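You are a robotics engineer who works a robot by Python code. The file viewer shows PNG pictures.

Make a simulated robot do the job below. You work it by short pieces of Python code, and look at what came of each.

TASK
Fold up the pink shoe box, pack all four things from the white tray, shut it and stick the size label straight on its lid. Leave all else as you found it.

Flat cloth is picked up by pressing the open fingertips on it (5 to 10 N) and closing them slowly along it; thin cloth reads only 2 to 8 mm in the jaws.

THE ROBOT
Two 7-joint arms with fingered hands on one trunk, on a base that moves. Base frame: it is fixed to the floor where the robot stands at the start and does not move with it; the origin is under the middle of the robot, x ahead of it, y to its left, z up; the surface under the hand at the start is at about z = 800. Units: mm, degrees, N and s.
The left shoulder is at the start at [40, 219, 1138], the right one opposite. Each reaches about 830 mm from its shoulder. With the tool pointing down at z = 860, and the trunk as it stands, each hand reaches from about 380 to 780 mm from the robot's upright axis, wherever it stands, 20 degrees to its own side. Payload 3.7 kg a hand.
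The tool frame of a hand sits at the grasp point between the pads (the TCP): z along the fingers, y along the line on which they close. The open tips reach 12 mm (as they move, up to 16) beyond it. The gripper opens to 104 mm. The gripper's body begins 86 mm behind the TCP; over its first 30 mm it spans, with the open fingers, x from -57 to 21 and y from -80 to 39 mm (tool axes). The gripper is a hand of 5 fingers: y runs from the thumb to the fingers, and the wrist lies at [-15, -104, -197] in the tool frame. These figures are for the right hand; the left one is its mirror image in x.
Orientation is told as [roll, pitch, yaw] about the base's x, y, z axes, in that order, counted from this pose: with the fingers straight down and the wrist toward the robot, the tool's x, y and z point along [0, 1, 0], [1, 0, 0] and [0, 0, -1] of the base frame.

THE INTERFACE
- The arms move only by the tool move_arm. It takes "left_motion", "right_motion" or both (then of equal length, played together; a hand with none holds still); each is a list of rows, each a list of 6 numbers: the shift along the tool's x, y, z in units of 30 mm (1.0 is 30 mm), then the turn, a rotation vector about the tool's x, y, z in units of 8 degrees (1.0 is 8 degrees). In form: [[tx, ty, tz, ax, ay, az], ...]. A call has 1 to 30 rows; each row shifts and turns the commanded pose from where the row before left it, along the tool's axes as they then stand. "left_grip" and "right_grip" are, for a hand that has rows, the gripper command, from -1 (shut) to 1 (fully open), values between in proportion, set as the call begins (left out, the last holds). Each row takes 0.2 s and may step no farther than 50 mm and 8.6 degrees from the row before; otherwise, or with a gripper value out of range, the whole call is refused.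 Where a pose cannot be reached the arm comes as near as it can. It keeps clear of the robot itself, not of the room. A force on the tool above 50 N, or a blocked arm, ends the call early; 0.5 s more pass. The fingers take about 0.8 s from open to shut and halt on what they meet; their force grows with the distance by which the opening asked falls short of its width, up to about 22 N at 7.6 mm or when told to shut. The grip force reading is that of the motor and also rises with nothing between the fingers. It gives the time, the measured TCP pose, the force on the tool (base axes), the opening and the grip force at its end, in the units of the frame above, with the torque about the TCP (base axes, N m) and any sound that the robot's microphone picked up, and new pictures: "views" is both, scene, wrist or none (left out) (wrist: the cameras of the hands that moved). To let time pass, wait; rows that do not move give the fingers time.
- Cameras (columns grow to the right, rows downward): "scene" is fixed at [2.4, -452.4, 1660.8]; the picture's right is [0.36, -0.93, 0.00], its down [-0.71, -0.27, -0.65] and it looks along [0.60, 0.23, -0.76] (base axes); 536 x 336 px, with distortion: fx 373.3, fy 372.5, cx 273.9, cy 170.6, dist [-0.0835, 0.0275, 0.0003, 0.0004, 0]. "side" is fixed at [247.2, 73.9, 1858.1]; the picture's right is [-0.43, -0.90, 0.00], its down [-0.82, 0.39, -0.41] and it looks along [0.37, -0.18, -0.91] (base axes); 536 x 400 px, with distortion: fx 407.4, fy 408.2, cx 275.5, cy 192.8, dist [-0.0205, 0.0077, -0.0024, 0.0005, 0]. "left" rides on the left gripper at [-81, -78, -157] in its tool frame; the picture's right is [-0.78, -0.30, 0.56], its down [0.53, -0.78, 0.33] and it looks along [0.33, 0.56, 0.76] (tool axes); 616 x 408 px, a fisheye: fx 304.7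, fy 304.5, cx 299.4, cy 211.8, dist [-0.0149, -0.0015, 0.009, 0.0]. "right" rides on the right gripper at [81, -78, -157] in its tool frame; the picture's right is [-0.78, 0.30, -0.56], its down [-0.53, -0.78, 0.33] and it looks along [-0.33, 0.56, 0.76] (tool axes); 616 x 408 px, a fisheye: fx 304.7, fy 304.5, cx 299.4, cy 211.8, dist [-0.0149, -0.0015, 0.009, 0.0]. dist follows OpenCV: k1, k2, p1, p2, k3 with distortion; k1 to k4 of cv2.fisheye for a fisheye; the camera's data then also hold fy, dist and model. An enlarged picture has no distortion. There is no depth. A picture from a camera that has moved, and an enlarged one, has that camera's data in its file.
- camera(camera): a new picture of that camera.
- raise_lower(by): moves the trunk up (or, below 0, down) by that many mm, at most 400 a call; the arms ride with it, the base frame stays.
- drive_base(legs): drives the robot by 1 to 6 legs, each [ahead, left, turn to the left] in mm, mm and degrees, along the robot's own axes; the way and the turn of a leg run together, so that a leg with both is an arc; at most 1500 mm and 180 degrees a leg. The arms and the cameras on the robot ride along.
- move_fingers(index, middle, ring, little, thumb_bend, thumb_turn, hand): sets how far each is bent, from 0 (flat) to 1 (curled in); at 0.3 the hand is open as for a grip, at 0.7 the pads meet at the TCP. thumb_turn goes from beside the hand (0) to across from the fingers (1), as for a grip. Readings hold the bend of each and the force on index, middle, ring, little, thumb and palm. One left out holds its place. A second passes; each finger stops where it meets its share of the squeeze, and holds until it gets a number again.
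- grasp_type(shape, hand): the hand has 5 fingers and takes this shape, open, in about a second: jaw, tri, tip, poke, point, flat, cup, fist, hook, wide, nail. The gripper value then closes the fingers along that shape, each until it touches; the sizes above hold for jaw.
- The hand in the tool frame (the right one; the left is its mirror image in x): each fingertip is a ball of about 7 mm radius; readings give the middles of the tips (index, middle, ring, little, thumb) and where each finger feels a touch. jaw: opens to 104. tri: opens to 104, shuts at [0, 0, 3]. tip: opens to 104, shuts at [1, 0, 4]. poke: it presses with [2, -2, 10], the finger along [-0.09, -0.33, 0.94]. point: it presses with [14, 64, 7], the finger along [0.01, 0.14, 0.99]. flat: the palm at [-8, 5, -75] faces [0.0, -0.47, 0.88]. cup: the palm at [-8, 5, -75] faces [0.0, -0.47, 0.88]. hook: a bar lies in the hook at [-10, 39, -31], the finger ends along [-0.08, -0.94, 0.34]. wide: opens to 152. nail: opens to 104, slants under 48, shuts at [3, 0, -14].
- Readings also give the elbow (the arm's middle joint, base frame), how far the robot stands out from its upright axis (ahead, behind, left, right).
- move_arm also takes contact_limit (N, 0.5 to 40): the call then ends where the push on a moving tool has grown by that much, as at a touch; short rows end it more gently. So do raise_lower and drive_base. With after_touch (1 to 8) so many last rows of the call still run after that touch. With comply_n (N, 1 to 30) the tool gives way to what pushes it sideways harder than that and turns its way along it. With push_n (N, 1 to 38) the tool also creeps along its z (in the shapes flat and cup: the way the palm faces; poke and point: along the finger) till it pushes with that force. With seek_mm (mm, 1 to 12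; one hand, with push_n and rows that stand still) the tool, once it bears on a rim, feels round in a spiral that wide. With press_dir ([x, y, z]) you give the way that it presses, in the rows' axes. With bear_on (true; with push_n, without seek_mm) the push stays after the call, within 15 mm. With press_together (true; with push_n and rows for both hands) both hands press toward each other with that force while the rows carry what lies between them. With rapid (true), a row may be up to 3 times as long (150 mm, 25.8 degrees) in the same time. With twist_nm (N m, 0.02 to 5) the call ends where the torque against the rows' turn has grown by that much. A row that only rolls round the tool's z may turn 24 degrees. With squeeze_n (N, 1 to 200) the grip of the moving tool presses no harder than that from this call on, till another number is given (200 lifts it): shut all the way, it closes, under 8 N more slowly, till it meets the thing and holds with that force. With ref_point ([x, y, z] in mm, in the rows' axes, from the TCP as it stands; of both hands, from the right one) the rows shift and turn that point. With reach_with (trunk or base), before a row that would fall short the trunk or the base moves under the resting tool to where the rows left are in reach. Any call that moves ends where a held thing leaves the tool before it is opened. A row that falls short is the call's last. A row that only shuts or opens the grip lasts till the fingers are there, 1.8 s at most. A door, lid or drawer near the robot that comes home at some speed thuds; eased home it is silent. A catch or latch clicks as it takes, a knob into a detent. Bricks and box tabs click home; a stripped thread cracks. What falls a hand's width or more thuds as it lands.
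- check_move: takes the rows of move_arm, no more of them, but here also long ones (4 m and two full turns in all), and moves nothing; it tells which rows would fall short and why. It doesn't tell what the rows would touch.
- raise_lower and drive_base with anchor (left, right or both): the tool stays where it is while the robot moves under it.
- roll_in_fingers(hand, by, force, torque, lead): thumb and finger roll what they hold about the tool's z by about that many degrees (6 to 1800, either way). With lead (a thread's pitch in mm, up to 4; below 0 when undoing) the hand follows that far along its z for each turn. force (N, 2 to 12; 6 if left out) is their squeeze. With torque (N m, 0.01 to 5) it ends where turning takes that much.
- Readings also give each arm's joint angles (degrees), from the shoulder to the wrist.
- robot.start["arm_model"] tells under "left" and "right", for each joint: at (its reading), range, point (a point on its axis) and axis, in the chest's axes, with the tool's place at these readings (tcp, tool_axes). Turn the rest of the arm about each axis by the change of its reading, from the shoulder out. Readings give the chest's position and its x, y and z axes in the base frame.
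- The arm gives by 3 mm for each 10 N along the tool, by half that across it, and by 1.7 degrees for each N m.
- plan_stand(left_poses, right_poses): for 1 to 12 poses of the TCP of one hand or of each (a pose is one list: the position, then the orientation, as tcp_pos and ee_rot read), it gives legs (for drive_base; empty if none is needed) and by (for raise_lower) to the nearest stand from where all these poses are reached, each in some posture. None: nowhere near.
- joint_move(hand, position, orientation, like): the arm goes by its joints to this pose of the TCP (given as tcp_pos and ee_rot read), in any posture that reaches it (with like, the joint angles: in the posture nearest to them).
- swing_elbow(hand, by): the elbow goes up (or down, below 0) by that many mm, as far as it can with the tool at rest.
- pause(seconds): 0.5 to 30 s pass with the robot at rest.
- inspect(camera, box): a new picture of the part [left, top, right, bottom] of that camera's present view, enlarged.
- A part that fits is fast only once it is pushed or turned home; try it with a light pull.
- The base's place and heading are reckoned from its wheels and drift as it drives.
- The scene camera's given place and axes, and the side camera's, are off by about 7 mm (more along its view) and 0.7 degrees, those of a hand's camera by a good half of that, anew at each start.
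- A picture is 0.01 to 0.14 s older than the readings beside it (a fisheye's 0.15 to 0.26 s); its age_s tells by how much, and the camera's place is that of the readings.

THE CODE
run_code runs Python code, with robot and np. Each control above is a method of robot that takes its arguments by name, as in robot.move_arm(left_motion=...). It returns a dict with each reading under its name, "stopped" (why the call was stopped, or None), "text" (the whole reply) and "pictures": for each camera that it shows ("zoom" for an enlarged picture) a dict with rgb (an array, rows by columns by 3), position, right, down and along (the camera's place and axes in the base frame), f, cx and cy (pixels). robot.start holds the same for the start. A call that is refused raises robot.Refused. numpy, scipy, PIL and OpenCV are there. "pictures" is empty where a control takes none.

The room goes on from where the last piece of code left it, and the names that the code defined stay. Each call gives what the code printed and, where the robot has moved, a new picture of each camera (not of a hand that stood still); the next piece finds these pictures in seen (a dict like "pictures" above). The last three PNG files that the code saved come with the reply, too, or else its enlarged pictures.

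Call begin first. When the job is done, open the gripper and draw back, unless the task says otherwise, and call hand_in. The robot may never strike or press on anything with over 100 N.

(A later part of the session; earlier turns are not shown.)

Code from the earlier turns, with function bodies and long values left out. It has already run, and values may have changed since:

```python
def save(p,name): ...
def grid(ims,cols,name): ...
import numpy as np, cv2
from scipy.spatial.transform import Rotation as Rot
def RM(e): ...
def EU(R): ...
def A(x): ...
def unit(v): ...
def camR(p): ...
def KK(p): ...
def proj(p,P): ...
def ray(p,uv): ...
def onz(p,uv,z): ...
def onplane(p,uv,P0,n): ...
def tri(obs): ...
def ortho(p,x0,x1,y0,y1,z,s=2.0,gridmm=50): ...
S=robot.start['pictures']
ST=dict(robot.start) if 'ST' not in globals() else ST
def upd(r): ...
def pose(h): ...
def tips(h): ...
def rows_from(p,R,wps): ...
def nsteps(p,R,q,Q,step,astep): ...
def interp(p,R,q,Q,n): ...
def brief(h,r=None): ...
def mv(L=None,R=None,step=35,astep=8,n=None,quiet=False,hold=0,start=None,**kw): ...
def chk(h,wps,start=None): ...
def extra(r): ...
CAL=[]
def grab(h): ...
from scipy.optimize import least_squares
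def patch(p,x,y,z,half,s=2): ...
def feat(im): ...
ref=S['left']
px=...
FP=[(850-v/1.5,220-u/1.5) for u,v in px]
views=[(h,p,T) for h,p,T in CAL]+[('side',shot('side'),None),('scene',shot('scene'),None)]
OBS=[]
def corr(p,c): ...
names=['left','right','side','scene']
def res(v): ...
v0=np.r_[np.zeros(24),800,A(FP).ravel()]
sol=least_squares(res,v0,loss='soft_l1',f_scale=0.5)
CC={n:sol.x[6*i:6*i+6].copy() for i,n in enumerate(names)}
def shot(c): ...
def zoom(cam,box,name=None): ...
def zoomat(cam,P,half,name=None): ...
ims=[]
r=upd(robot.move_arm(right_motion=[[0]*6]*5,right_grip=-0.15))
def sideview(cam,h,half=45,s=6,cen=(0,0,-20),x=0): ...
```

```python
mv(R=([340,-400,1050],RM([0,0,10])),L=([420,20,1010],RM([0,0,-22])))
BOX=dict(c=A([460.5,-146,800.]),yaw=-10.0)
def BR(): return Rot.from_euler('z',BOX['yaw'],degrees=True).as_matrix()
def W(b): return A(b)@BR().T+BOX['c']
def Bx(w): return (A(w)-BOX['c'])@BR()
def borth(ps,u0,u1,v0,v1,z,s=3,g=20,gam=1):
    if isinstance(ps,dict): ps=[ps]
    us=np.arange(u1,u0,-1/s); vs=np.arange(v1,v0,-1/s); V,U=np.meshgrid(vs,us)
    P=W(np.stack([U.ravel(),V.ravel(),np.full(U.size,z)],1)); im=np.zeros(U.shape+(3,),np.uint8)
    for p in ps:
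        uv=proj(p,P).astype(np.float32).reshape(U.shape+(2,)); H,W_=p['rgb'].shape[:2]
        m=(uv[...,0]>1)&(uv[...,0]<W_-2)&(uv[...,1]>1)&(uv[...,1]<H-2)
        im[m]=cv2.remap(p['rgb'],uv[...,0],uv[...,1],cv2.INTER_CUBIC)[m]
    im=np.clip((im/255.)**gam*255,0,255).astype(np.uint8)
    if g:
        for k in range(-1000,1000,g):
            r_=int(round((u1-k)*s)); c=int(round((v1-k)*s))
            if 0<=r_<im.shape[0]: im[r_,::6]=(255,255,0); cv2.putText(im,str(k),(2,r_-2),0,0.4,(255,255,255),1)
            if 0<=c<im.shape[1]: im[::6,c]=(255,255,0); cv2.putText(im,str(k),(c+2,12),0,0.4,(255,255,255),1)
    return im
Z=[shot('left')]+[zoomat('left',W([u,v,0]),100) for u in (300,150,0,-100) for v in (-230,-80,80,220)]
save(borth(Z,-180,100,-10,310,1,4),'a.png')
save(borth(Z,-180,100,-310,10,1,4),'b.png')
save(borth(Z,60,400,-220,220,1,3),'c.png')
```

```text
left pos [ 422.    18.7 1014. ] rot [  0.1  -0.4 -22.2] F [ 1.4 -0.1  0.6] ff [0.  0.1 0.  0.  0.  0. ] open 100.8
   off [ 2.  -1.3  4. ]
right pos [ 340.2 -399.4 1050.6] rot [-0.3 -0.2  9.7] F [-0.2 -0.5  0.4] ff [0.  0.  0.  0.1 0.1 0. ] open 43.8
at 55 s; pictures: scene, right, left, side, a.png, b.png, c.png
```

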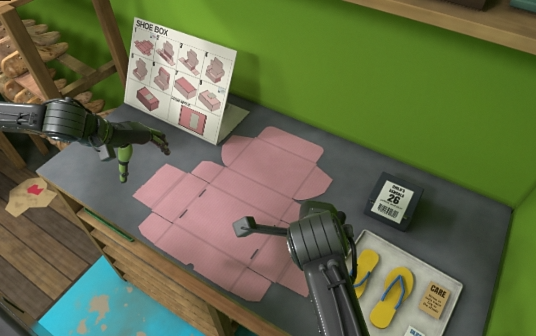

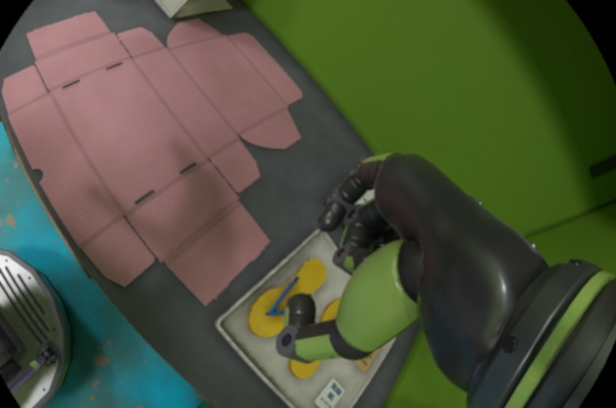

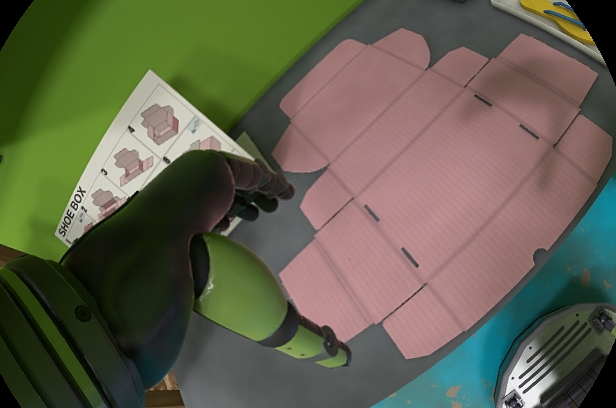

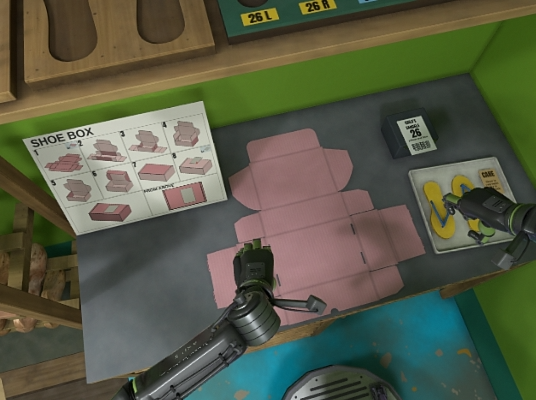

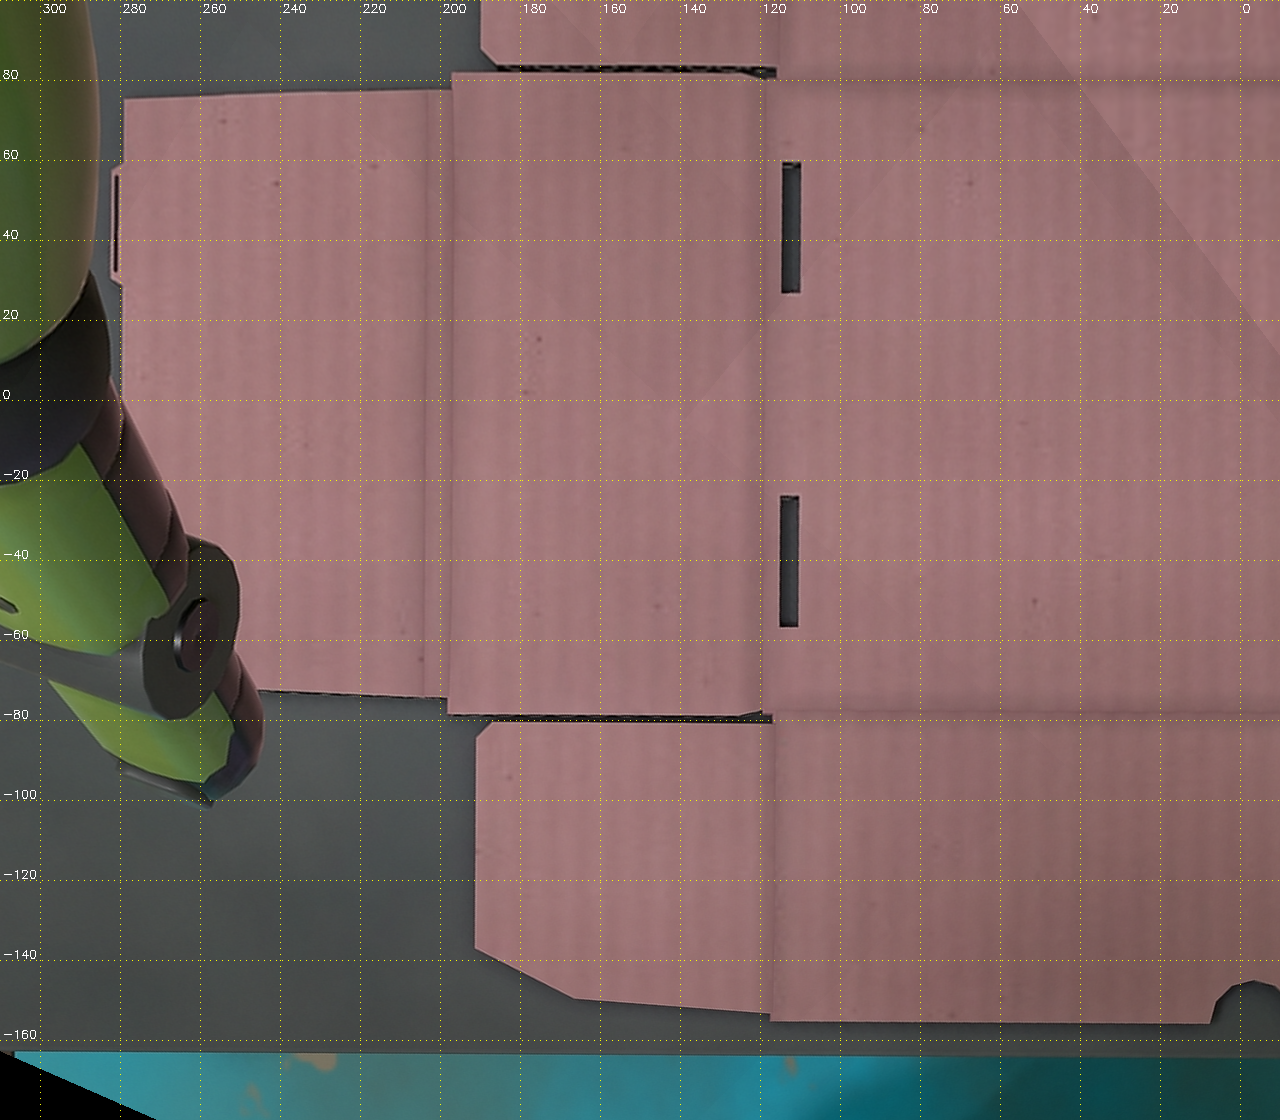

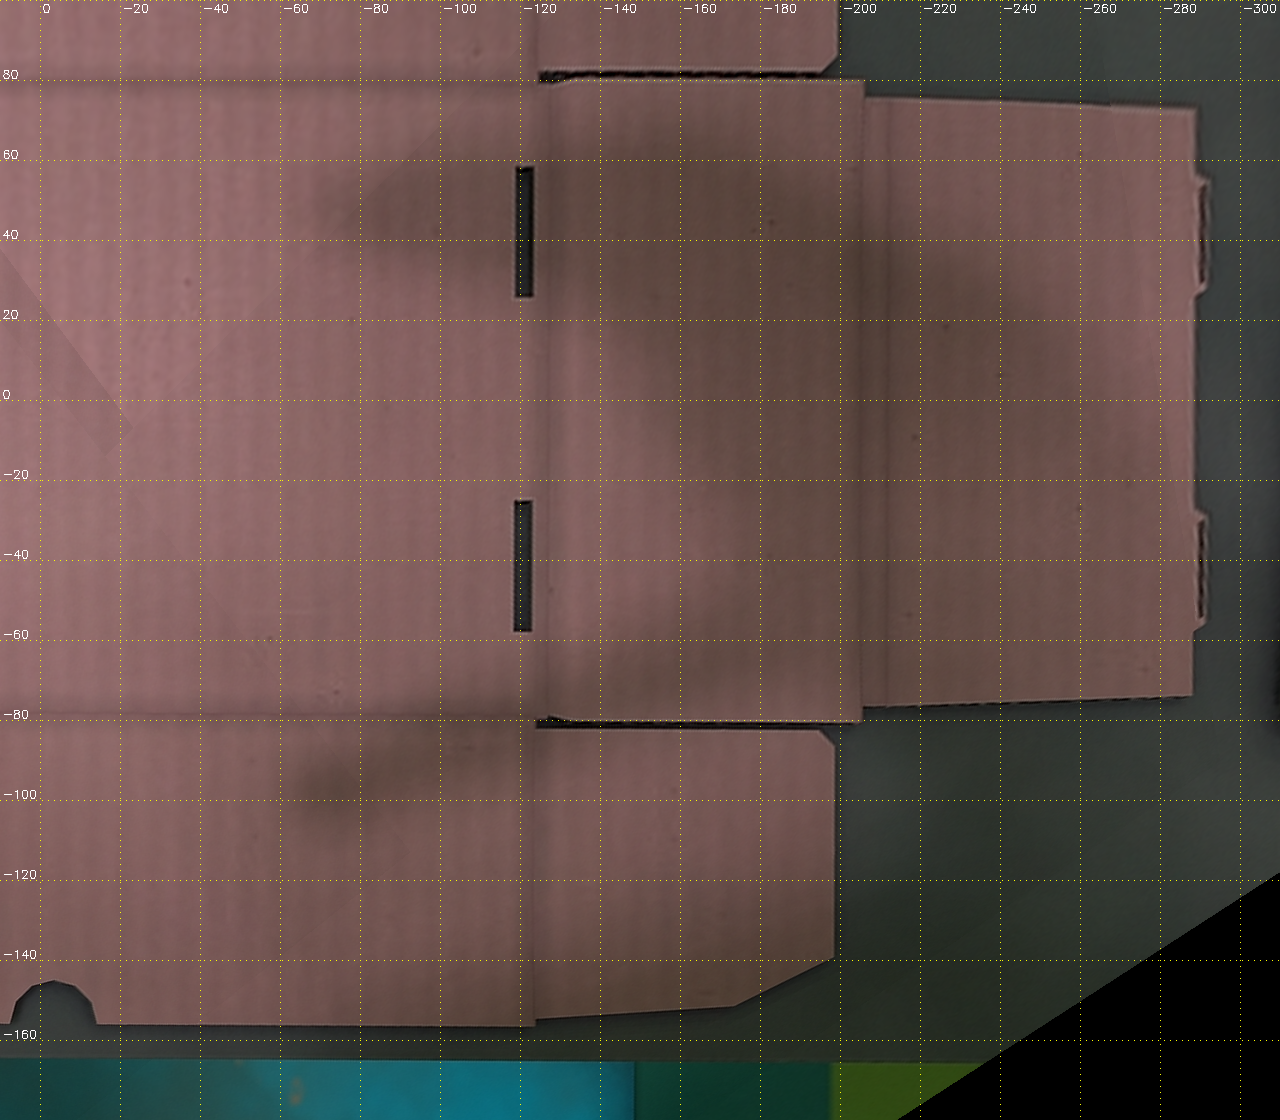

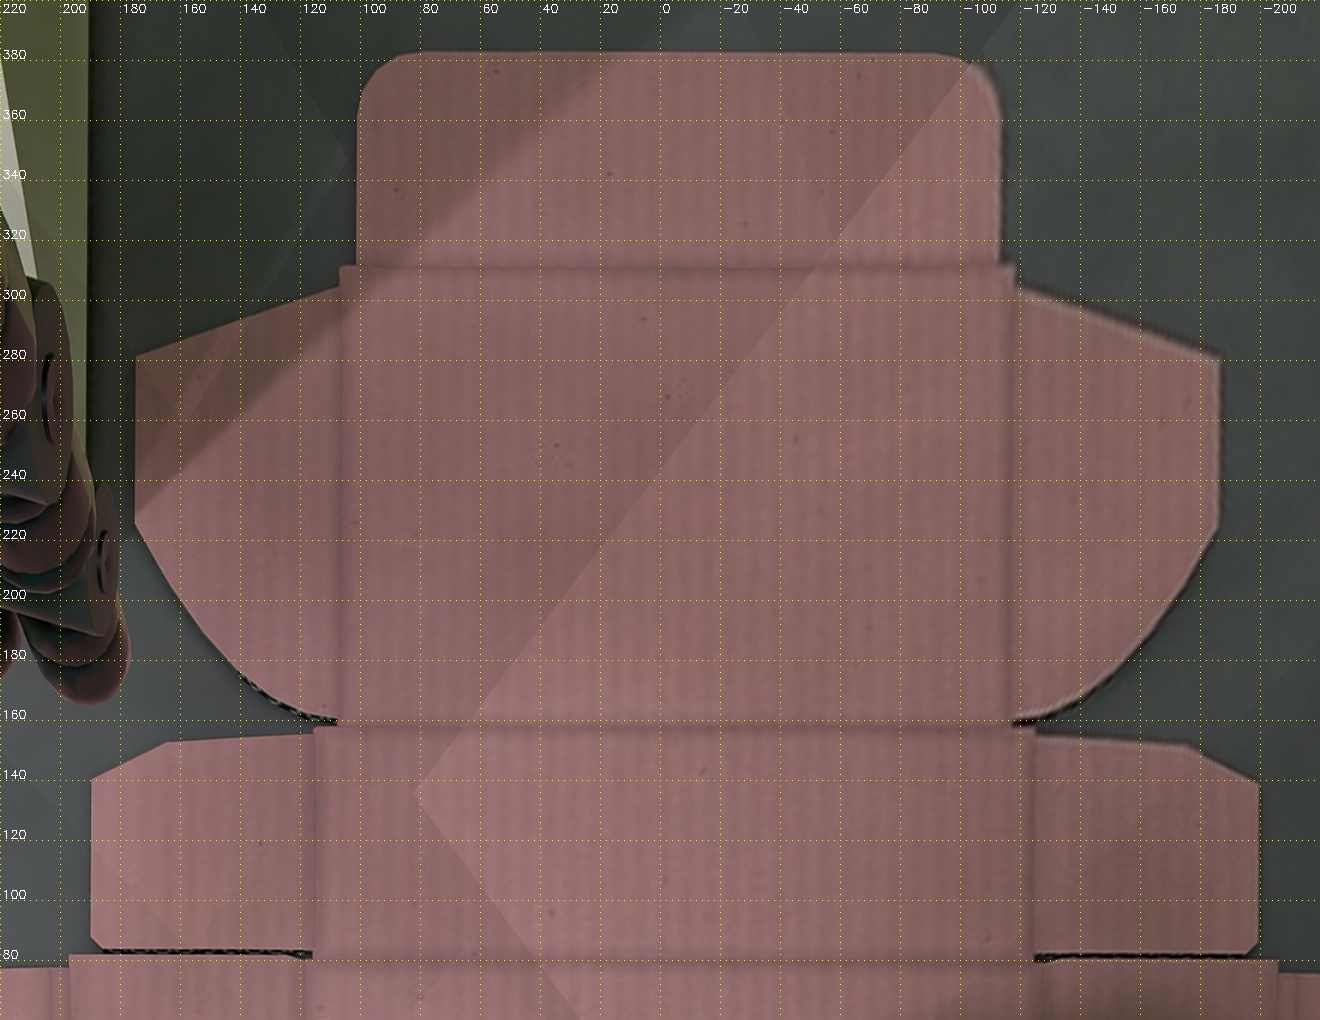

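```python
BOX['c']=W([0.7,-4.3,0]); BOX['yaw']=-10.3
def RB(r,p,y): return BR()@RM([r,p,y])
def tipsB(h): return Bx(tips(h))
def show(h): print(h,'tcpB',Bx(pose(h)[0]),'rotB',EU(BR().T@pose(h)[1]),'FB',A(ST[h+'_force'])@BR(),'ff',A(ST[h+'_finger forces']),'\n   tipsB',tipsB(h).round(1).tolist())
upd(robot.grasp_type(shape='jaw',hand='left'))
mv(L=(W([10,55,120]),RB(0,0,-70)),left_grip=0.2)
mv(L=(W([10,55,28]),RB(0,0,-70)),step=20)
show('left')
mv(L=(W([10,55,5]),RB(0,0,-70)),step=1.5,contact_limit=3)
show('left'); print(ST['left_fingertips'],ST['left_joint angles'])
```

```text
left pos [477.6 -96.7 918.5] rot [  0.    0.4 -80.5] F [-0.2 -0.2 -0.5] ff [0.  0.1 0.1 0.  0.  0. ] open 61.9
   off [-2.5  1.3 -1.5]
left pos [ 483.4 -101.2  826.5] rot [  0.1  -0.1 -80.4] F [ 0.5 -0.2 -0.3] ff [0.  0.  0.1 0.  0.  0.1] open 61.9
   off [ 3.3 -3.2 -1.5]
left tcpB [13.8 52.5 26.5] rotB [  0.1  -0.1 -70.1] FB [ 0.5 -0.1 -0.3] ff [0.  0.  0.1 0.  0.  0.1] 
   tipsB [[21.5, 15.6, 21.6], [37.3, 19.4, 22.9], [52.0, 24.8, 27.2], [65.4, 31.6, 37.8], [0.6, 89.5, 23.7]]
STOPPED: stopped in row 12 (left hand): the force on the tool changed by as much as was asked; the commanded pose now lies on the row's line, as far along as the tool got
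  > stopped in row 12 (left hand): the force on the tool changed by as much as was asked; the commanded pose now lies on the row's line, as far along as the tool got
left pos [479.5 -99.5 814.6] rot [  0.1   0.1 -79.9] F [-0.4  0.4  1.1] ff [0.1 1.2 0.  0.1 0.  0.1] open 61.8
   off [-0.6 -1.5  9.6]
left tcpB [ 9.7 53.4 14.6] rotB [  0.1   0.1 -69.6] FB [-0.5  0.3  1.1] ff [0.1 1.2 0.  0.1 0.  0.1] 
   tipsB [[17.7, 16.6, 9.5], [32.8, 21.8, 9.7], [48.1, 26.1, 15.2], [61.4, 33.0, 25.8], [-3.9, 90.4, 12.0]]
[[-5.3, 37.3, 5.0], [10.7, 37.7, 4.9], [26.5, 39.0, -0.6], [41.4, 37.2, -11.2], [0.2, -39.3, 2.7]] [75.3, 28.7, -90.1, 76.4, 96.4, -46.2, -29.3]
at 63 s; pictures: scene, left, side
```

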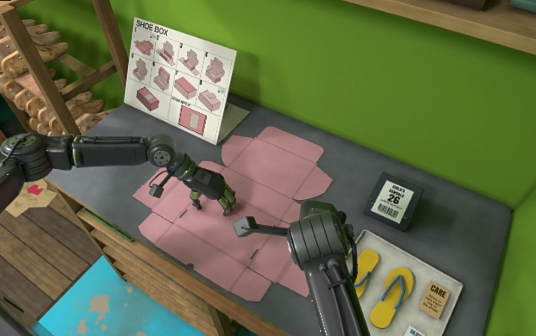

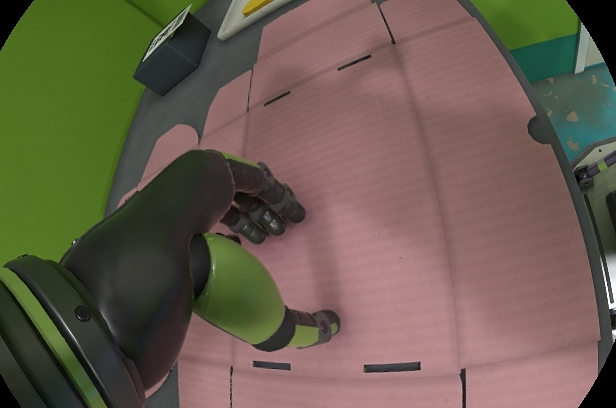

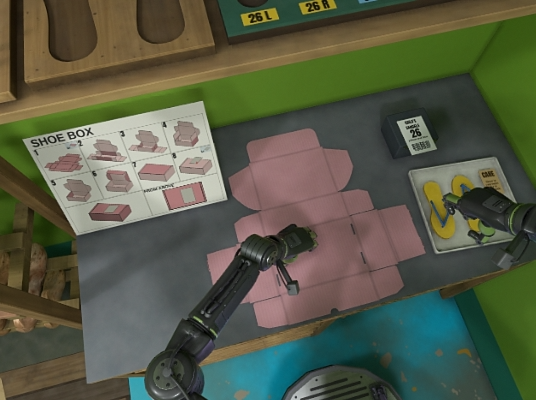

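```python
def extra(r):
    if r.get('stopped'): print('STOPPED:',r['stopped'][:150])
    for l in r['text'].split('\n'):
        if not l.startswith(('left_','right_','clock','trunk travel','robot x','stands out','chest ','left joints allow','right joints allow','stopped')) and l.strip() and not l.startswith('at '): print('  >',l)
def still(h,n=5,**kw):
    r=upd(robot.move_arm(**{h+'_motion':[[0.]*6]*n},**kw)); extra(r); return r
still('left',8,push_n=12,bear_on=True); show('left')
r=upd(robot.move_fingers(index=0.93,hand='right')); extra(r); print(r['right_bend'],r['right_fingertips'],r['right_shape'])
def tcp_for(h,fi,Pb,R,loc=None):
    """TCP position that puts fingertip fi (centre) at box point Pb"""
    t=A(ST[h+'_fingertips'][fi]) if loc is None else A(loc)
    return W(Pb)-R@t
Rr=RB(0,-3,0)
mv(R=(tcp_for('right',4,[-166,-75,100],Rr),Rr))
mv(R=(tcp_for('right',4,[-165,-75,20],Rr),Rr),step=20)
mv(R=(tcp_for('right',4,[-165,-75,15],Rr),Rr),step=20)
show('right'); show('left'); print(ST['right_joint angles'])
zoomat('left',W([-160,-75,5]),50,'a.png')
```

```text
left tcpB [ 9.9 52.3 14. ] rotB [  0.2  -0.3 -69.3] FB [-1.1  2.3 11.9] ff [0.2 6.1 0.  0.1 6.1 0.1] 
   tipsB [[18.0, 13.8, 10.2], [33.2, 20.8, 9.3], [48.4, 25.2, 14.9], [60.0, 35.5, 24.7], [-3.8, 89.1, 11.1]]
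[0.9, 0.93, 0.95, 0.96, 0.41, 1.0] [[5.2, -9.5, -40.1], [-8.9, -3.8, -46.1], [-25.7, -7.0, -54.9], [-35.4, -7.5, -62.5], [2.2, -29.5, -15.3]] fingers
  > right hand out of reach, approached as far as the arm can: row 8 (row 8: joint 1, 2 at its end (1 is at the shoulder); short by 30.0 mm and 2.0 degrees)
right pos [ 315.4 -223.   905.9] rot [ 0.2 -2.8 -8.1] F [ 0.3  0.3 -0.2] ff [0.  0.1 0.  0.  0.  0. ] open 19.0
   off [  2.3 -21.   19.6]
  > right hand out of reach, approached as far as the arm can: row 1 (row 1: joint 1, 2 at its end (1 is at the shoulder); short by 15.0 mm and 0.0 degrees)
right pos [ 315.7 -223.6  903.1] rot [ 0.2 -2.8 -8. ] F [ 0.5 -0.8  0. ] ff [0.  0.1 0.  0.  0.  0. ] open 19.0
   off [  1.6 -21.4  96.8]
  > right hand out of reach, approached as far as the arm can: row 1 (row 1: joint 1, 2 at its end (1 is at the shoulder); short by 16.0 mm and 0.0 degrees)
right pos [ 315.3 -226.5  902.2] rot [ 0.2 -2.8 -8. ] F [0.8 0.6 0. ] ff [0.1 0.  0.  0.1 0.  0. ] open 19.0
   off [  1.2 -24.3 100.9]
right tcpB [-129.2 -100.9  102.2] rotB [ 0.2 -2.8  2.3] FB [0.7 0.7 0. ] ff [0.1 0.  0.  0.1 0.  0. ] 
   tipsB [[-145.9, -96.5, 146.9], [-134.9, -110.2, 148.0], [-137.8, -127.1, 156.6], [-138.3, -136.9, 164.1], [-159.5, -99.9, 116.0]]
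left tcpB [11.3 52.2 14.4] rotB [  0.2   0.  -69.6] FB [ 1.3 -2.1 10.9] ff [ 0.2  0.8  0.1  0.  10.9  0. ] 
   tipsB [[18.4, 14.9, 10.0], [33.9, 21.1, 10.3], [49.7, 24.9, 15.1], [62.3, 31.3, 25.8], [-0.7, 83.3, 11.4]]
[-66.4, 146.6, 53.9, 134.2, 45.9, -69.1, 111.7]
at 70 s; pictures: scene, right, left, side, a.png
```

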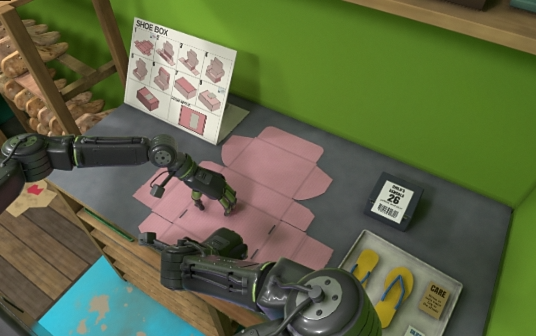

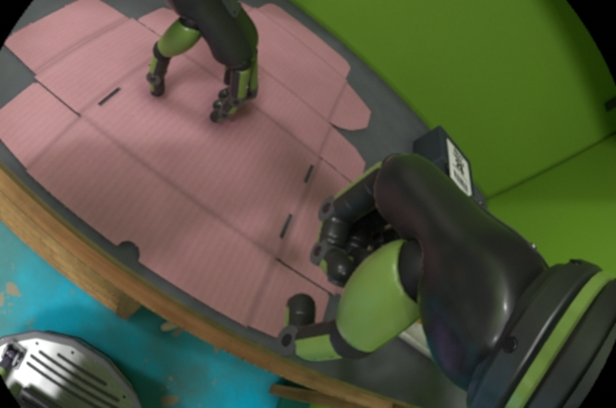

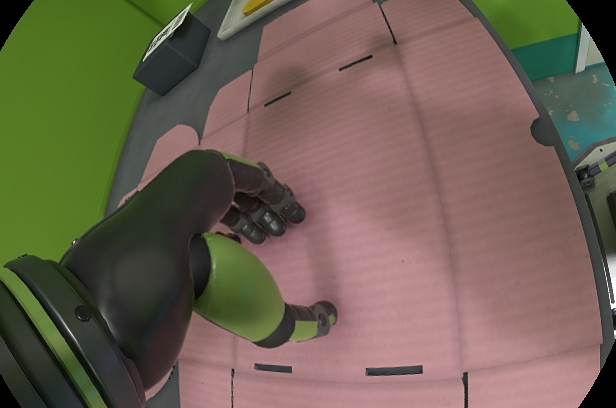

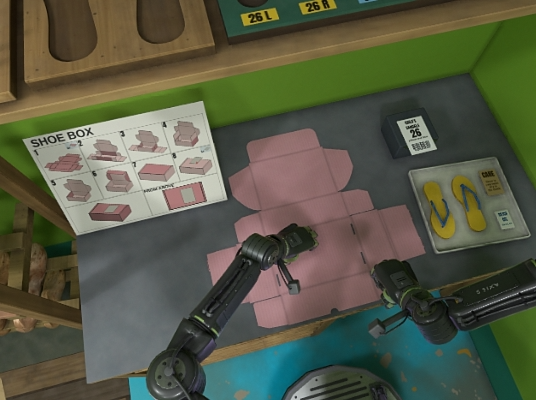

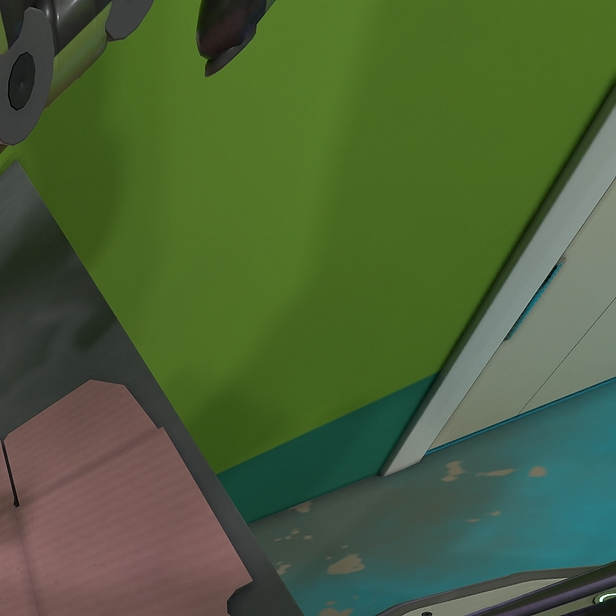

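```python
AM=robot.start['arm_model']
def chest(): return A(ST['chest position']),A(ST['chest axes']).T
def fk(h,q,full=False):
    m=AM[h]; Rm=np.eye(3); t=np.zeros(3); pts=[]; axs=[]
    for i in range(7):
        a=unit(m['axis'][i]); p=A(m['point'][i]); pts.append(Rm@p+t); axs.append(Rm@a)
        Ri=Rot.from_rotvec(a*np.radians(q[i]-m['at'][i])).as_matrix()
        t=Rm@(p-Ri@p)+t; Rm=Rm@Ri
    c,Rc=chest(); P=c+Rc@(Rm@A(m['tcp'])+t); Rt=Rc@Rm@A(m['tool_axes']).T
    if full: return P,Rt,c+A(pts)@Rc.T,A(axs)@Rc.T
    return P,Rt
for h in('left','right'):
    P,Rt,pts,ax=fk(h,ST[h+'_joint angles'],True); print(P-pose(h)[0],EU(Rt),ST[h+'_ee_rot'],pts[3],ST[h+'_elbow'])
def ik(h,P,Rt,q0,iters=60,center=0.0):
    q=A(q0).copy(); rg=A(AM[h]['range']); mid=rg.mean(1); hw=(rg[:,1]-rg[:,0])/2
    for it in range(iters):
        p,R,pts,ax=fk(h,q,True); e=np.r_[(P-p)/300,Rot.from_matrix(Rt@R.T).as_rotvec()]
        if np.linalg.norm(e)<1e-3 and (center==0 or it>40): break
        J=np.vstack([np.cross(ax,p-pts).T/300,ax.T]); Ji=J.T@np.linalg.inv(J@J.T+1e-3*np.eye(6))
        dq=Ji@e
        if center and it<40: dq+=(np.eye(7)-Ji@J)@(-center*((q-mid)/hw)**3)
        dq=np.degrees(dq); dq*=min(1,20/max(abs(dq).max(),1e-9)); q=np.clip(q+dq,rg[:,0],rg[:,1])
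    return q,np.linalg.norm(e)
def margin(h,q):
    rg=A(AM[h]['range']); return np.minimum(q-rg[:,0],rg[:,1]-q).min()
def iks(h,P,Rt,n=25,pr=True,center=0.3):
    rg=A(AM[h]['range']); out=[]; rs=np.random.RandomState(0)
    for k in range(n):
        q,e=ik(h,P,Rt,rg[:,0]+(rg[:,1]-rg[:,0])*rs.rand(7),center=center)
        if e<5e-3 and not any(abs(q-o).max()<15 for o in out): out.append(q)
    out.sort(key=lambda q:-margin(h,q))
    if pr:
        for q in out: print(q.round(0),'margin %.0f'%margin(h,q),'elbowB',Bx(fk(h,q,True)[2][3]).round(0))
    return out
o=iks('right',tcp_for('right',4,[-165,-75,15],Rr),Rr); print()
o=iks('right',tcp_for('right',4,[-165,-75,15],RB(0,0,20)),RB(0,0,20)); print()
o=iks('right',W([0,-60,15]),RB(0,0,70)); print()
o=iks('right',W([100,-160,15]),RB(0,0,0)); print()
```

```text
[-1.5 -0.1 -0.3] [  0.1   0.  -79.8] [0.2, 0.0, -79.9] [ 309.6  240.4 1065.1] [309.1, 240.2, 1069.7]
[-0.2  2.8 -0.4] [ 0.1 -2.8 -7.9] [0.2, -2.8, -8.0] [ 155.8 -474.7 1238.3] [156.2, -473.4, 1239.2]
[  6.   4. -30. 126. -13. -94.  27.] margin 18 elbowB [-449. -227.   26.]
[ 63.  36. -94. 126.  21. -89.  93.] margin 18 elbowB [-260. -384.  217.]
[ 27.  27. -55. 126.   4. -96.  60.] margin 18 elbowB [-356. -344.   87.]
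[  75.   35. -107.  126. -155.   85.  -77.] margin 9 elbowB [-236. -377.  263.]

[ 14.  17. -34. 125.  11. -90.  23.] margin 19 elbowB [-406. -297.   47.]
[ 60.  41. -88. 125.  27. -73.  70.] margin 19 elbowB [-278. -406.  215.]
[ 25.  29. -47. 125.  18. -87.  38.] margin 19 elbowB [-366. -351.   85.]
[ 39.  37. -64. 125.  23. -81.  53.] margin 19 elbowB [-323. -389.  141.]
[  66.   41.  -95.  125. -152.   71. -106.] margin 12 elbowB [-267. -405.  236.]

[ 53.  26. -53.  79.  73. -68. -33.] margin 47 elbowB [-256. -336.  173.]
[ 80.  32. -98.  79. -77.  42. 149.] margin 23 elbowB [-222. -363.  288.]

[ 58.  27. -59.  74.  35. -67.  42.] margin 48 elbowB [-246. -342.  195.]
[ 51.  22. -43.  74.  26. -71.  33.] margin 44 elbowB [-256. -316.  160.]
[  82.   31. -101.   74. -126.   50. -119.] margin 38 elbowB [-218. -358.  297.]
at 70 s; pictures: none, as the robot has not moved
```

```python
mv(L=(pose('left')[0]+[0,0,40],None),step=15)
mv(L=(W([-20,200,200]),RB(0,0,-50)))
mv(R=(W([-80,-260,250]),RB(0,0,20)))
print(ST['right_joint angles'])
Pt,Rt=W([-60,-240,250]),RB(0,0,20)
o=iks('right',Pt,Rt)
q,e=ik('right',Pt,Rt,[50,35,-65,120,20,-80,50]); print(q,e)
try:
    r=upd(robot.joint_move(hand='right',position=list(Pt),orientation=list(EU(Rt)),like=[float(x) for x in q])); extra(r); print(r['right_joint angles']); show('right')
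except robot.Refused as ex: print(ex)
```

```text
STOPPED: stopped in row 3 (left hand): the held thing left the tool; the commanded pose is now the measured one
left pos [ 478.  -100.1  821.9] rot [  0.    0.2 -79.8] F [-0.1  1.1 -0.4] ff [0.  0.  0.  0.1 0.  0.1] open 62.0
   off [ -2.9   0.9 -32.5]
left pos [ 478.4   51.9 1000. ] rot [ -0.1   0.  -60.6] F [ 0.7 -0.7 -0.3] ff [0.  0.1 0.  0.2 0.  0.1] open 62.3
   off [1.9 1.9 0. ]
right pos [ 332.1 -395.6 1051.2] rot [ 0.5 -0.3  9.7] F [-0.3  0.2 -0.8] ff [0. 0. 0. 0. 0. 0.] open 19.0
   off [-3.1 -3.7  1.2]
[-35.7, 113.3, 47.1, 117.1, 94.6, -55.0, 27.9]
[ 84.  63. -62. 113.  79. -80.  29.] margin 31 elbowB [-339. -487.  335.]
[-32. 124.  38. 113.  99. -45.  30.] margin 23 elbowB [-383. -466.  493.]
[  94.   65.  -75.  113.  -98.   75. -150.] margin 22 elbowB [-347. -491.  358.]
[148. -23. 143. 113.  87.  55.  84.] margin 0 elbowB [-328.  -99.  584.]
[ 70.2  57.9 -43.1 113.4  73.6 -88.8  26.7] 5.563164102931578e-06
[69.9, 57.0, -41.6, 113.5, 73.3, -90.3, 26.9]
right tcpB [ -59.9 -239.9  249.9] rotB [ 0.1  0.  20. ] FB [ 0.8 -0.3 -0.2] ff [0.1 0.  0.  0.1 0.  0. ] 
   tipsB [[-75.1, -240.0, 295.3], [-60.4, -249.7, 296.0], [-57.7, -266.6, 304.8], [-54.8, -275.9, 312.3], [-88.4, -248.0, 265.2]]
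at 79 s; pictures: scene, right, left, side
```

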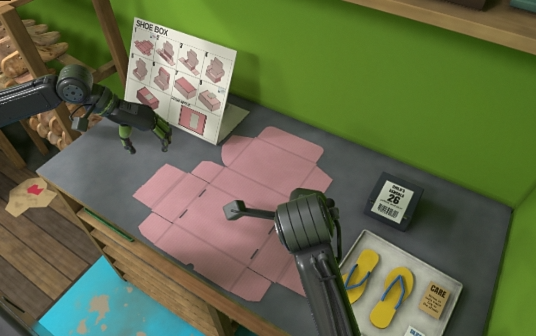

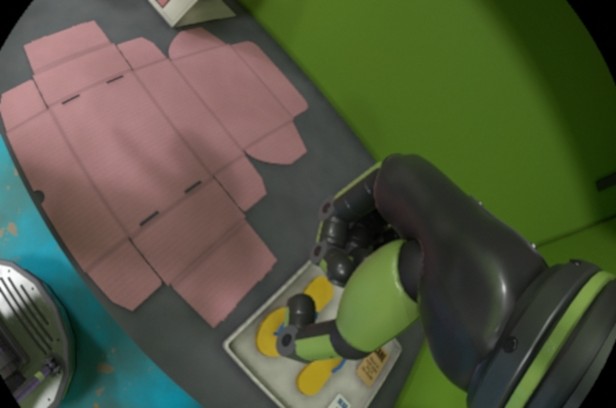

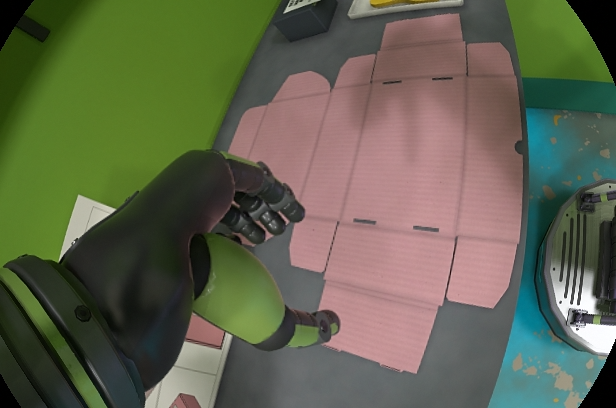

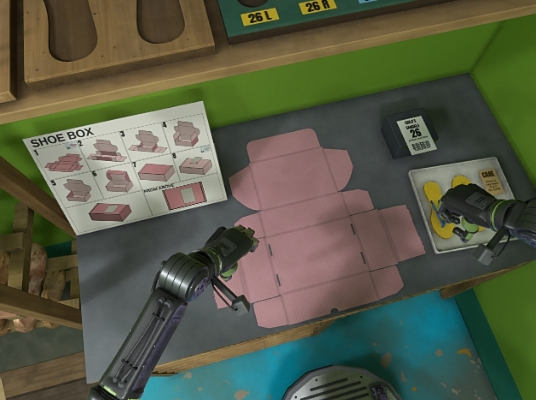

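```python
ZM=1.4
PAN={}
def addp(n,par,hp,hax,poly): PAN[n]=dict(par=par,hp=A([hp[0],hp[1],ZM]),ax=A([hax[0],hax[1],0]),poly=np.c_[A(poly),np.full(len(poly),ZM)])
addp('floor',None,(0,0),(1,0),[(-79,-123.2),(-79,123.2),(79,123.2),(79,-123.2)])
addp('F','floor',(-79,0),(0,1),[(-79,-120.3),(-156.5,-120.3),(-156.5,-10.5),(-146,0),(-156.5,10.5),(-156.5,120.3),(-79,120.3)])
addp('B','floor',(79,0),(0,-1),[(79,-120.3),(157,-120.3),(157,120.3),(79,120.3)])
addp('lid','B',(157,0),(0,-1),[(157,-112.3),(310.5,-112.3),(310.5,112.3),(157,112.3)])
addp('T','lid',(310.5,0),(0,-1),[(310.5,-107),(362,-107),(376,-101),(382,-87),(382,87),(376,101),(362,107),(310.5,107)])
for s,k in((1,'L'),(-1,'R')):
    M=lambda pts:[(a,s*b) for a,b in pts]
    addp('eF'+k,'F',(0,s*120.3),(s,0),M([(-82,120.3),(-82,191),(-86,195),(-138.7,195),(-151,170),(-154.5,120.3)]))
    addp('eB'+k,'B',(0,s*120.3),(s,0),M([(82,120.3),(82,191),(86,195),(138.7,195),(151,170),(154.5,120.3)]))
    addp('S'+k,'floor',(0,s*123.2),(s,0),M([(-80,123.2),(-80,201.5),(80,201.5),(80,123.2)]))
    addp('s'+k,'S'+k,(0,s*201.5),(s,0),M([(-76,201.5),(-76,208),(76,208),(76,201.5)]))
    addp('i'+k,'s'+k,(0,s*208),(s,0),M([(-76,208),(-73.5,283.7),(-57,283.7),(-56,287),(-29,287),(-28,283.7),(28,283.7),(29,287),(56,287),(57,283.7),(73.5,283.7),(76,208)]))
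    addp('w'+k,'lid',(0,s*112.3),(s,0),M([(159.5,112.3),(162,123),(172,142),(195,164),(224.5,181),(280,181),(303.5,112.3)]))
ANG={k:0. for k in PAN}
def ptf(n,ang):
    p=PAN[n]
    if p['par'] is None: return np.eye(3),np.zeros(3)
    Rp,tp=ptf(p['par'],ang); Ri=Rot.from_rotvec(p['ax']*np.radians(ang[n])).as_matrix()
    return Rp@Ri,Rp@(p['hp']-Ri@p['hp'])+tp
def ppt(n,uv,ang=None,off=0,**kw):
    """box-frame point of panel n at flat coords uv; off>0 = inner side"""
    a=dict(ang or ANG); a.update(kw); R,t=ptf(n,a); return R@A([uv[0],uv[1],ZM+off])+t
def ppoly(n,ang=None):
    R,t=ptf(n,ang or ANG); return PAN[n]['poly']@R.T+t
def overlay(p,ang=None,sc=2,only=None,gam=0.8):
    im=cv2.resize(p['rgb'],None,fx=sc,fy=sc,interpolation=cv2.INTER_CUBIC); im=np.clip((im/255.)**gam*255,0,255).astype(np.uint8)
    for n in (only or PAN):
        Q=ppoly(n,ang); Q=np.vstack([Q,Q[:1]]); D=np.vstack([np.linspace(Q[i],Q[i+1],8) for i in range(len(Q)-1)])
        uv=(proj(p,W(D))+0.5)*sc-0.5
        cv2.polylines(im,[np.round(uv*16).astype(np.int32)],False,(0,255,255),1,cv2.LINE_AA,4)
    for pt in [W([u,s*116.6,2.5]) for u in(-58,-25,25,58) for s in(1,-1)]:
        uv=(proj(p,pt)[0]+0.5)*sc-0.5; cv2.circle(im,(int(round(uv[0])),int(round(uv[1]))),2,(255,255,0),-1)
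    return im
save(overlay(shot('left')),'a.png')
def go(h,Pb,R,fi=None,loc=None,**kw):
    P=W(Pb) if fi is None and loc is None else tcp_for(h,fi,Pb,R,loc)
    kw.setdefault('quiet',True)
    r=mv(**{h[0].upper():(P,R)},**kw)
    if r.get('stopped') and 'held thing left' in r['stopped'] and FREE[h]: r=mv(**{h[0].upper():(P,R)},**kw)
    return r
FREE={'left':True,'right':True}
go('left',[10,60,120],RB(0,-2,-70)); go('left',[10,60,22],RB(0,-2,-70),step=20); go('left',[10,60,18],RB(0,-2,-70))
still('left',10,push_n=9,bear_on=True); show('left')
Rr=RB(0,-3,0)
go('right',[-166,-75,100],Rr,4); go('right',[-165,-75,22],Rr,4,step=20); go('right',[-165,-75,15],Rr,4)
show('right'); show('left'); print(ST['right_joint angles'])
zoomat('left',W([-160,-75,5]),40,'b.png')
```

```text
left tcpB [10.7 58.8 15.4] rotB [ -0.1  -1.4 -69.9] FB [-2.   1.3  9.8] ff [0.1 0.  0.1 0.  9.3 0. ] 
   tipsB [[18.5, 20.8, 12.3], [34.4, 26.5, 13.0], [49.0, 31.3, 16.9], [61.2, 38.4, 27.2], [-2.5, 96.7, 11.7]]
right tcpB [-134.1  -76.9    2.3] rotB [-0.3 -3.1 -0.3] FB [-0.7 -0.8 -0.2] ff [0.1 0.  0.  0.1 0.  0. ] 
   tipsB [[-150.8, -71.3, 46.8], [-140.4, -85.5, 48.2], [-144.2, -102.2, 56.9], [-145.1, -111.9, 64.5], [-164.3, -74.4, 16.0]]
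left tcpB [11.1 58.7 14.9] rotB [ -0.1  -1.5 -69.9] FB [-1.5  0.6  9.3] ff [0.  0.  0.1 0.  9.1 0. ] 
   tipsB [[19.0, 20.7, 11.9], [34.9, 26.4, 12.6], [49.4, 31.2, 16.5], [64.7, 34.7, 28.1], [-2.4, 95.4, 11.3]]
[46.1, 34.7, -75.5, 126.0, 13.9, -93.8, 78.7]
at 89 s; pictures: scene, right, left, side, a.png, b.png
```

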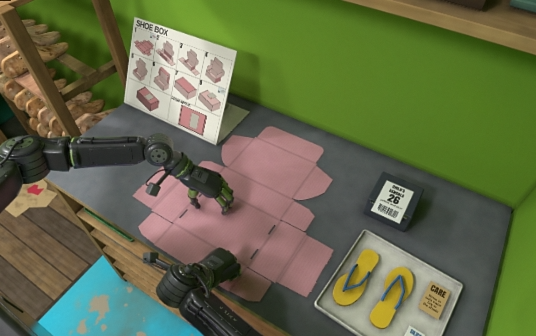

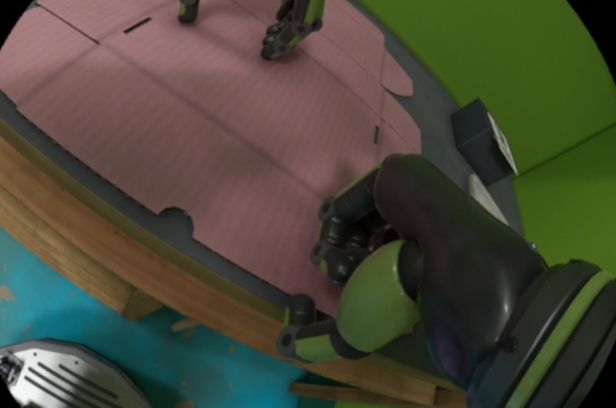

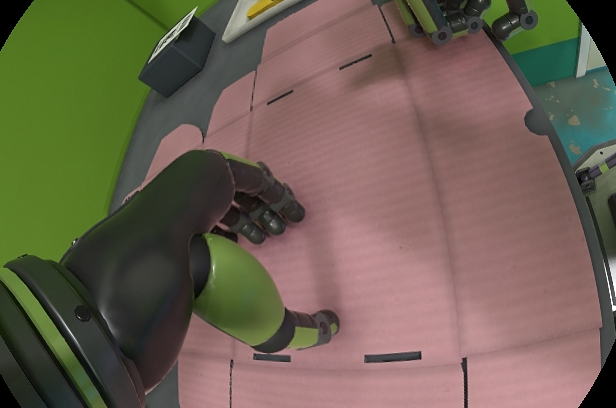

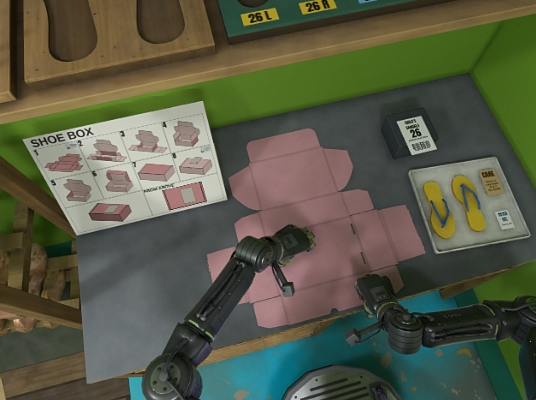

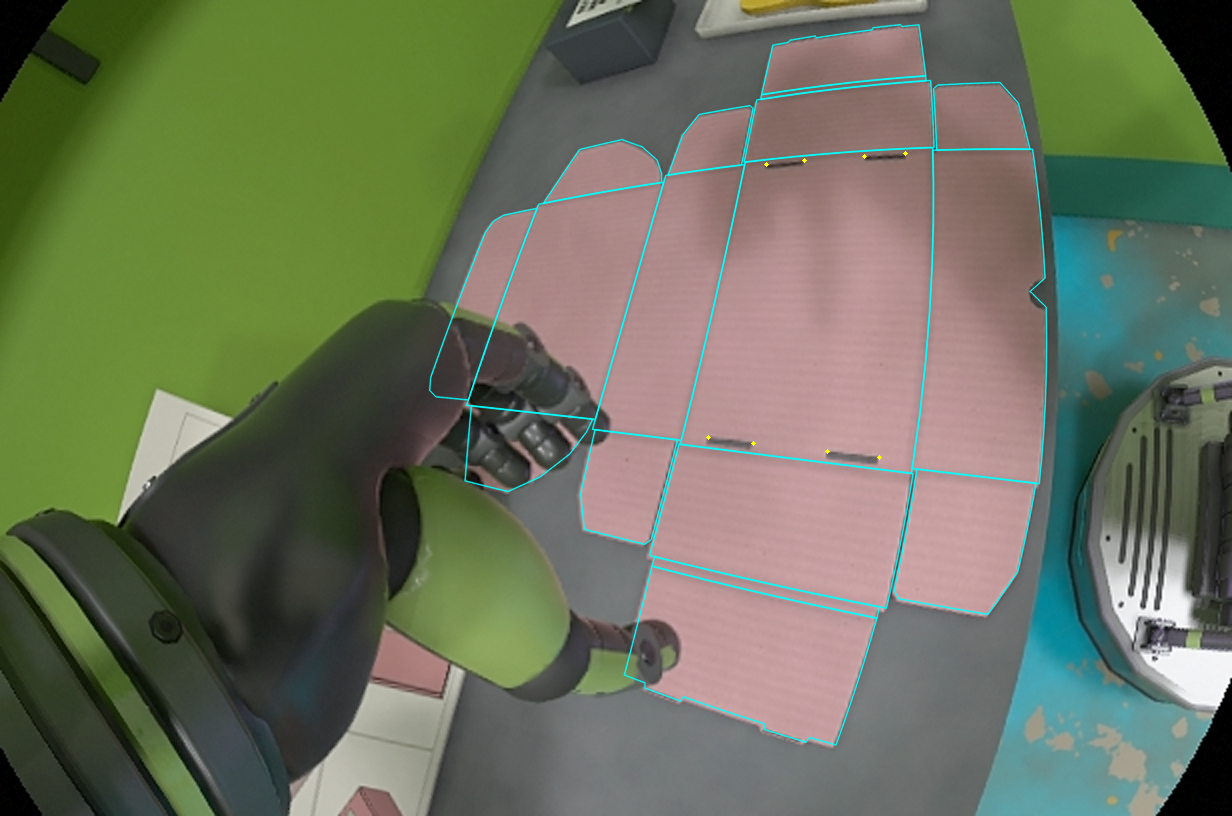

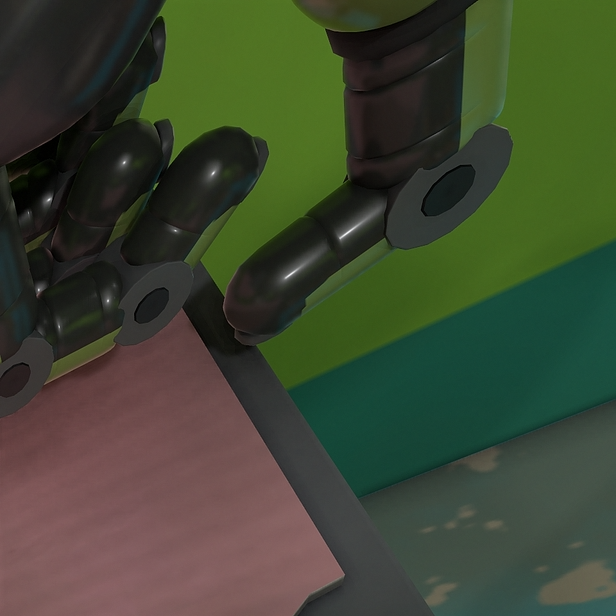

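```python
r=go('right',[-164,-75,4],Rr,4,step=1,contact_limit=2.5); show('right')
ims=[zoomat('left',W([-160,-75,5]),25)]
for k in range(4):
    r=upd(robot.move_arm(right_motion=[[0,1/30,0,0,0,0]]*3,push_n=2.5)); extra(r); show('right')
    ims.append(zoomat('left',W([-155,-75,5]),25))
    if abs(A(ST['right_force'])@BR())[0]>6: break
show('left')
grid(ims,3,'a.png')
```

```text
STOPPED: stopped in row 11 (right hand): the force on the tool changed by as much as was asked; the commanded pose now lies on the row's line, as far along as 
right tcpB [-131.8  -76.8   -3.9] rotB [-0.1 -3.1 -0.2] FB [-0.  -0.4  0.5] ff [0.  0.  0.  0.1 0.  0. ] 
   tipsB [[-148.6, -71.4, 40.7], [-138.2, -85.6, 41.9], [-141.9, -102.3, 50.6], [-142.8, -112.0, 58.2], [-162.1, -75.7, 9.5]]
right tcpB [-129.4  -77.8   -4.9] rotB [-0.2 -2.9 -0.3] FB [-1.8  1.   2.5] ff [0.1 0.  0.  0.  3.4 0.1] 
   tipsB [[-146.0, -72.4, 39.7], [-135.6, -86.5, 41.0], [-139.3, -103.3, 49.7], [-140.3, -113.0, 57.3], [-159.6, -76.7, 8.6]]
right tcpB [-127.8  -77.6   -5.2] rotB [-0.2 -2.9 -0.3] FB [-3.1 -0.4  2.3] ff [0.1 0.  0.  0.  5.1 0. ] 
   tipsB [[-144.4, -72.1, 39.4], [-134.0, -86.3, 40.7], [-137.7, -103.0, 49.4], [-138.7, -112.7, 57.0], [-158.1, -76.4, 8.3]]
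right tcpB [-126.   -78.1   -4.8] rotB [-0.2 -2.9 -0.3] FB [-3.8 -1.   1.9] ff [0.  0.  0.  0.  3.7 0.1] 
   tipsB [[-142.6, -72.7, 39.8], [-132.2, -86.8, 41.1], [-135.9, -103.6, 49.8], [-136.8, -113.3, 57.4], [-156.2, -77.0, 8.7]]
right tcpB [-122.2  -77.4   -4.8] rotB [-0.2 -2.9 -0.3] FB [-3.6 -1.   2.7] ff [0.  0.  0.1 0.  4.3 0. ] 
   tipsB [[-138.7, -72.0, 39.8], [-128.3, -86.1, 41.1], [-132.1, -102.9, 49.8], [-133.0, -112.6, 57.4], [-152.4, -76.3, 8.7]]
left tcpB [11.5 59.6 15.9] rotB [  0.2  -1.4 -70.2] FB [1.3 0.8 8.9] ff [0.  0.  0.  0.  8.6 0. ] 
   tipsB [[19.1, 21.5, 12.8], [35.1, 27.2, 13.6], [49.6, 31.9, 17.5], [64.9, 35.2, 29.3], [-0.7, 96.4, 12.3]]
at 96 s; pictures: scene, right, side, a.png
```

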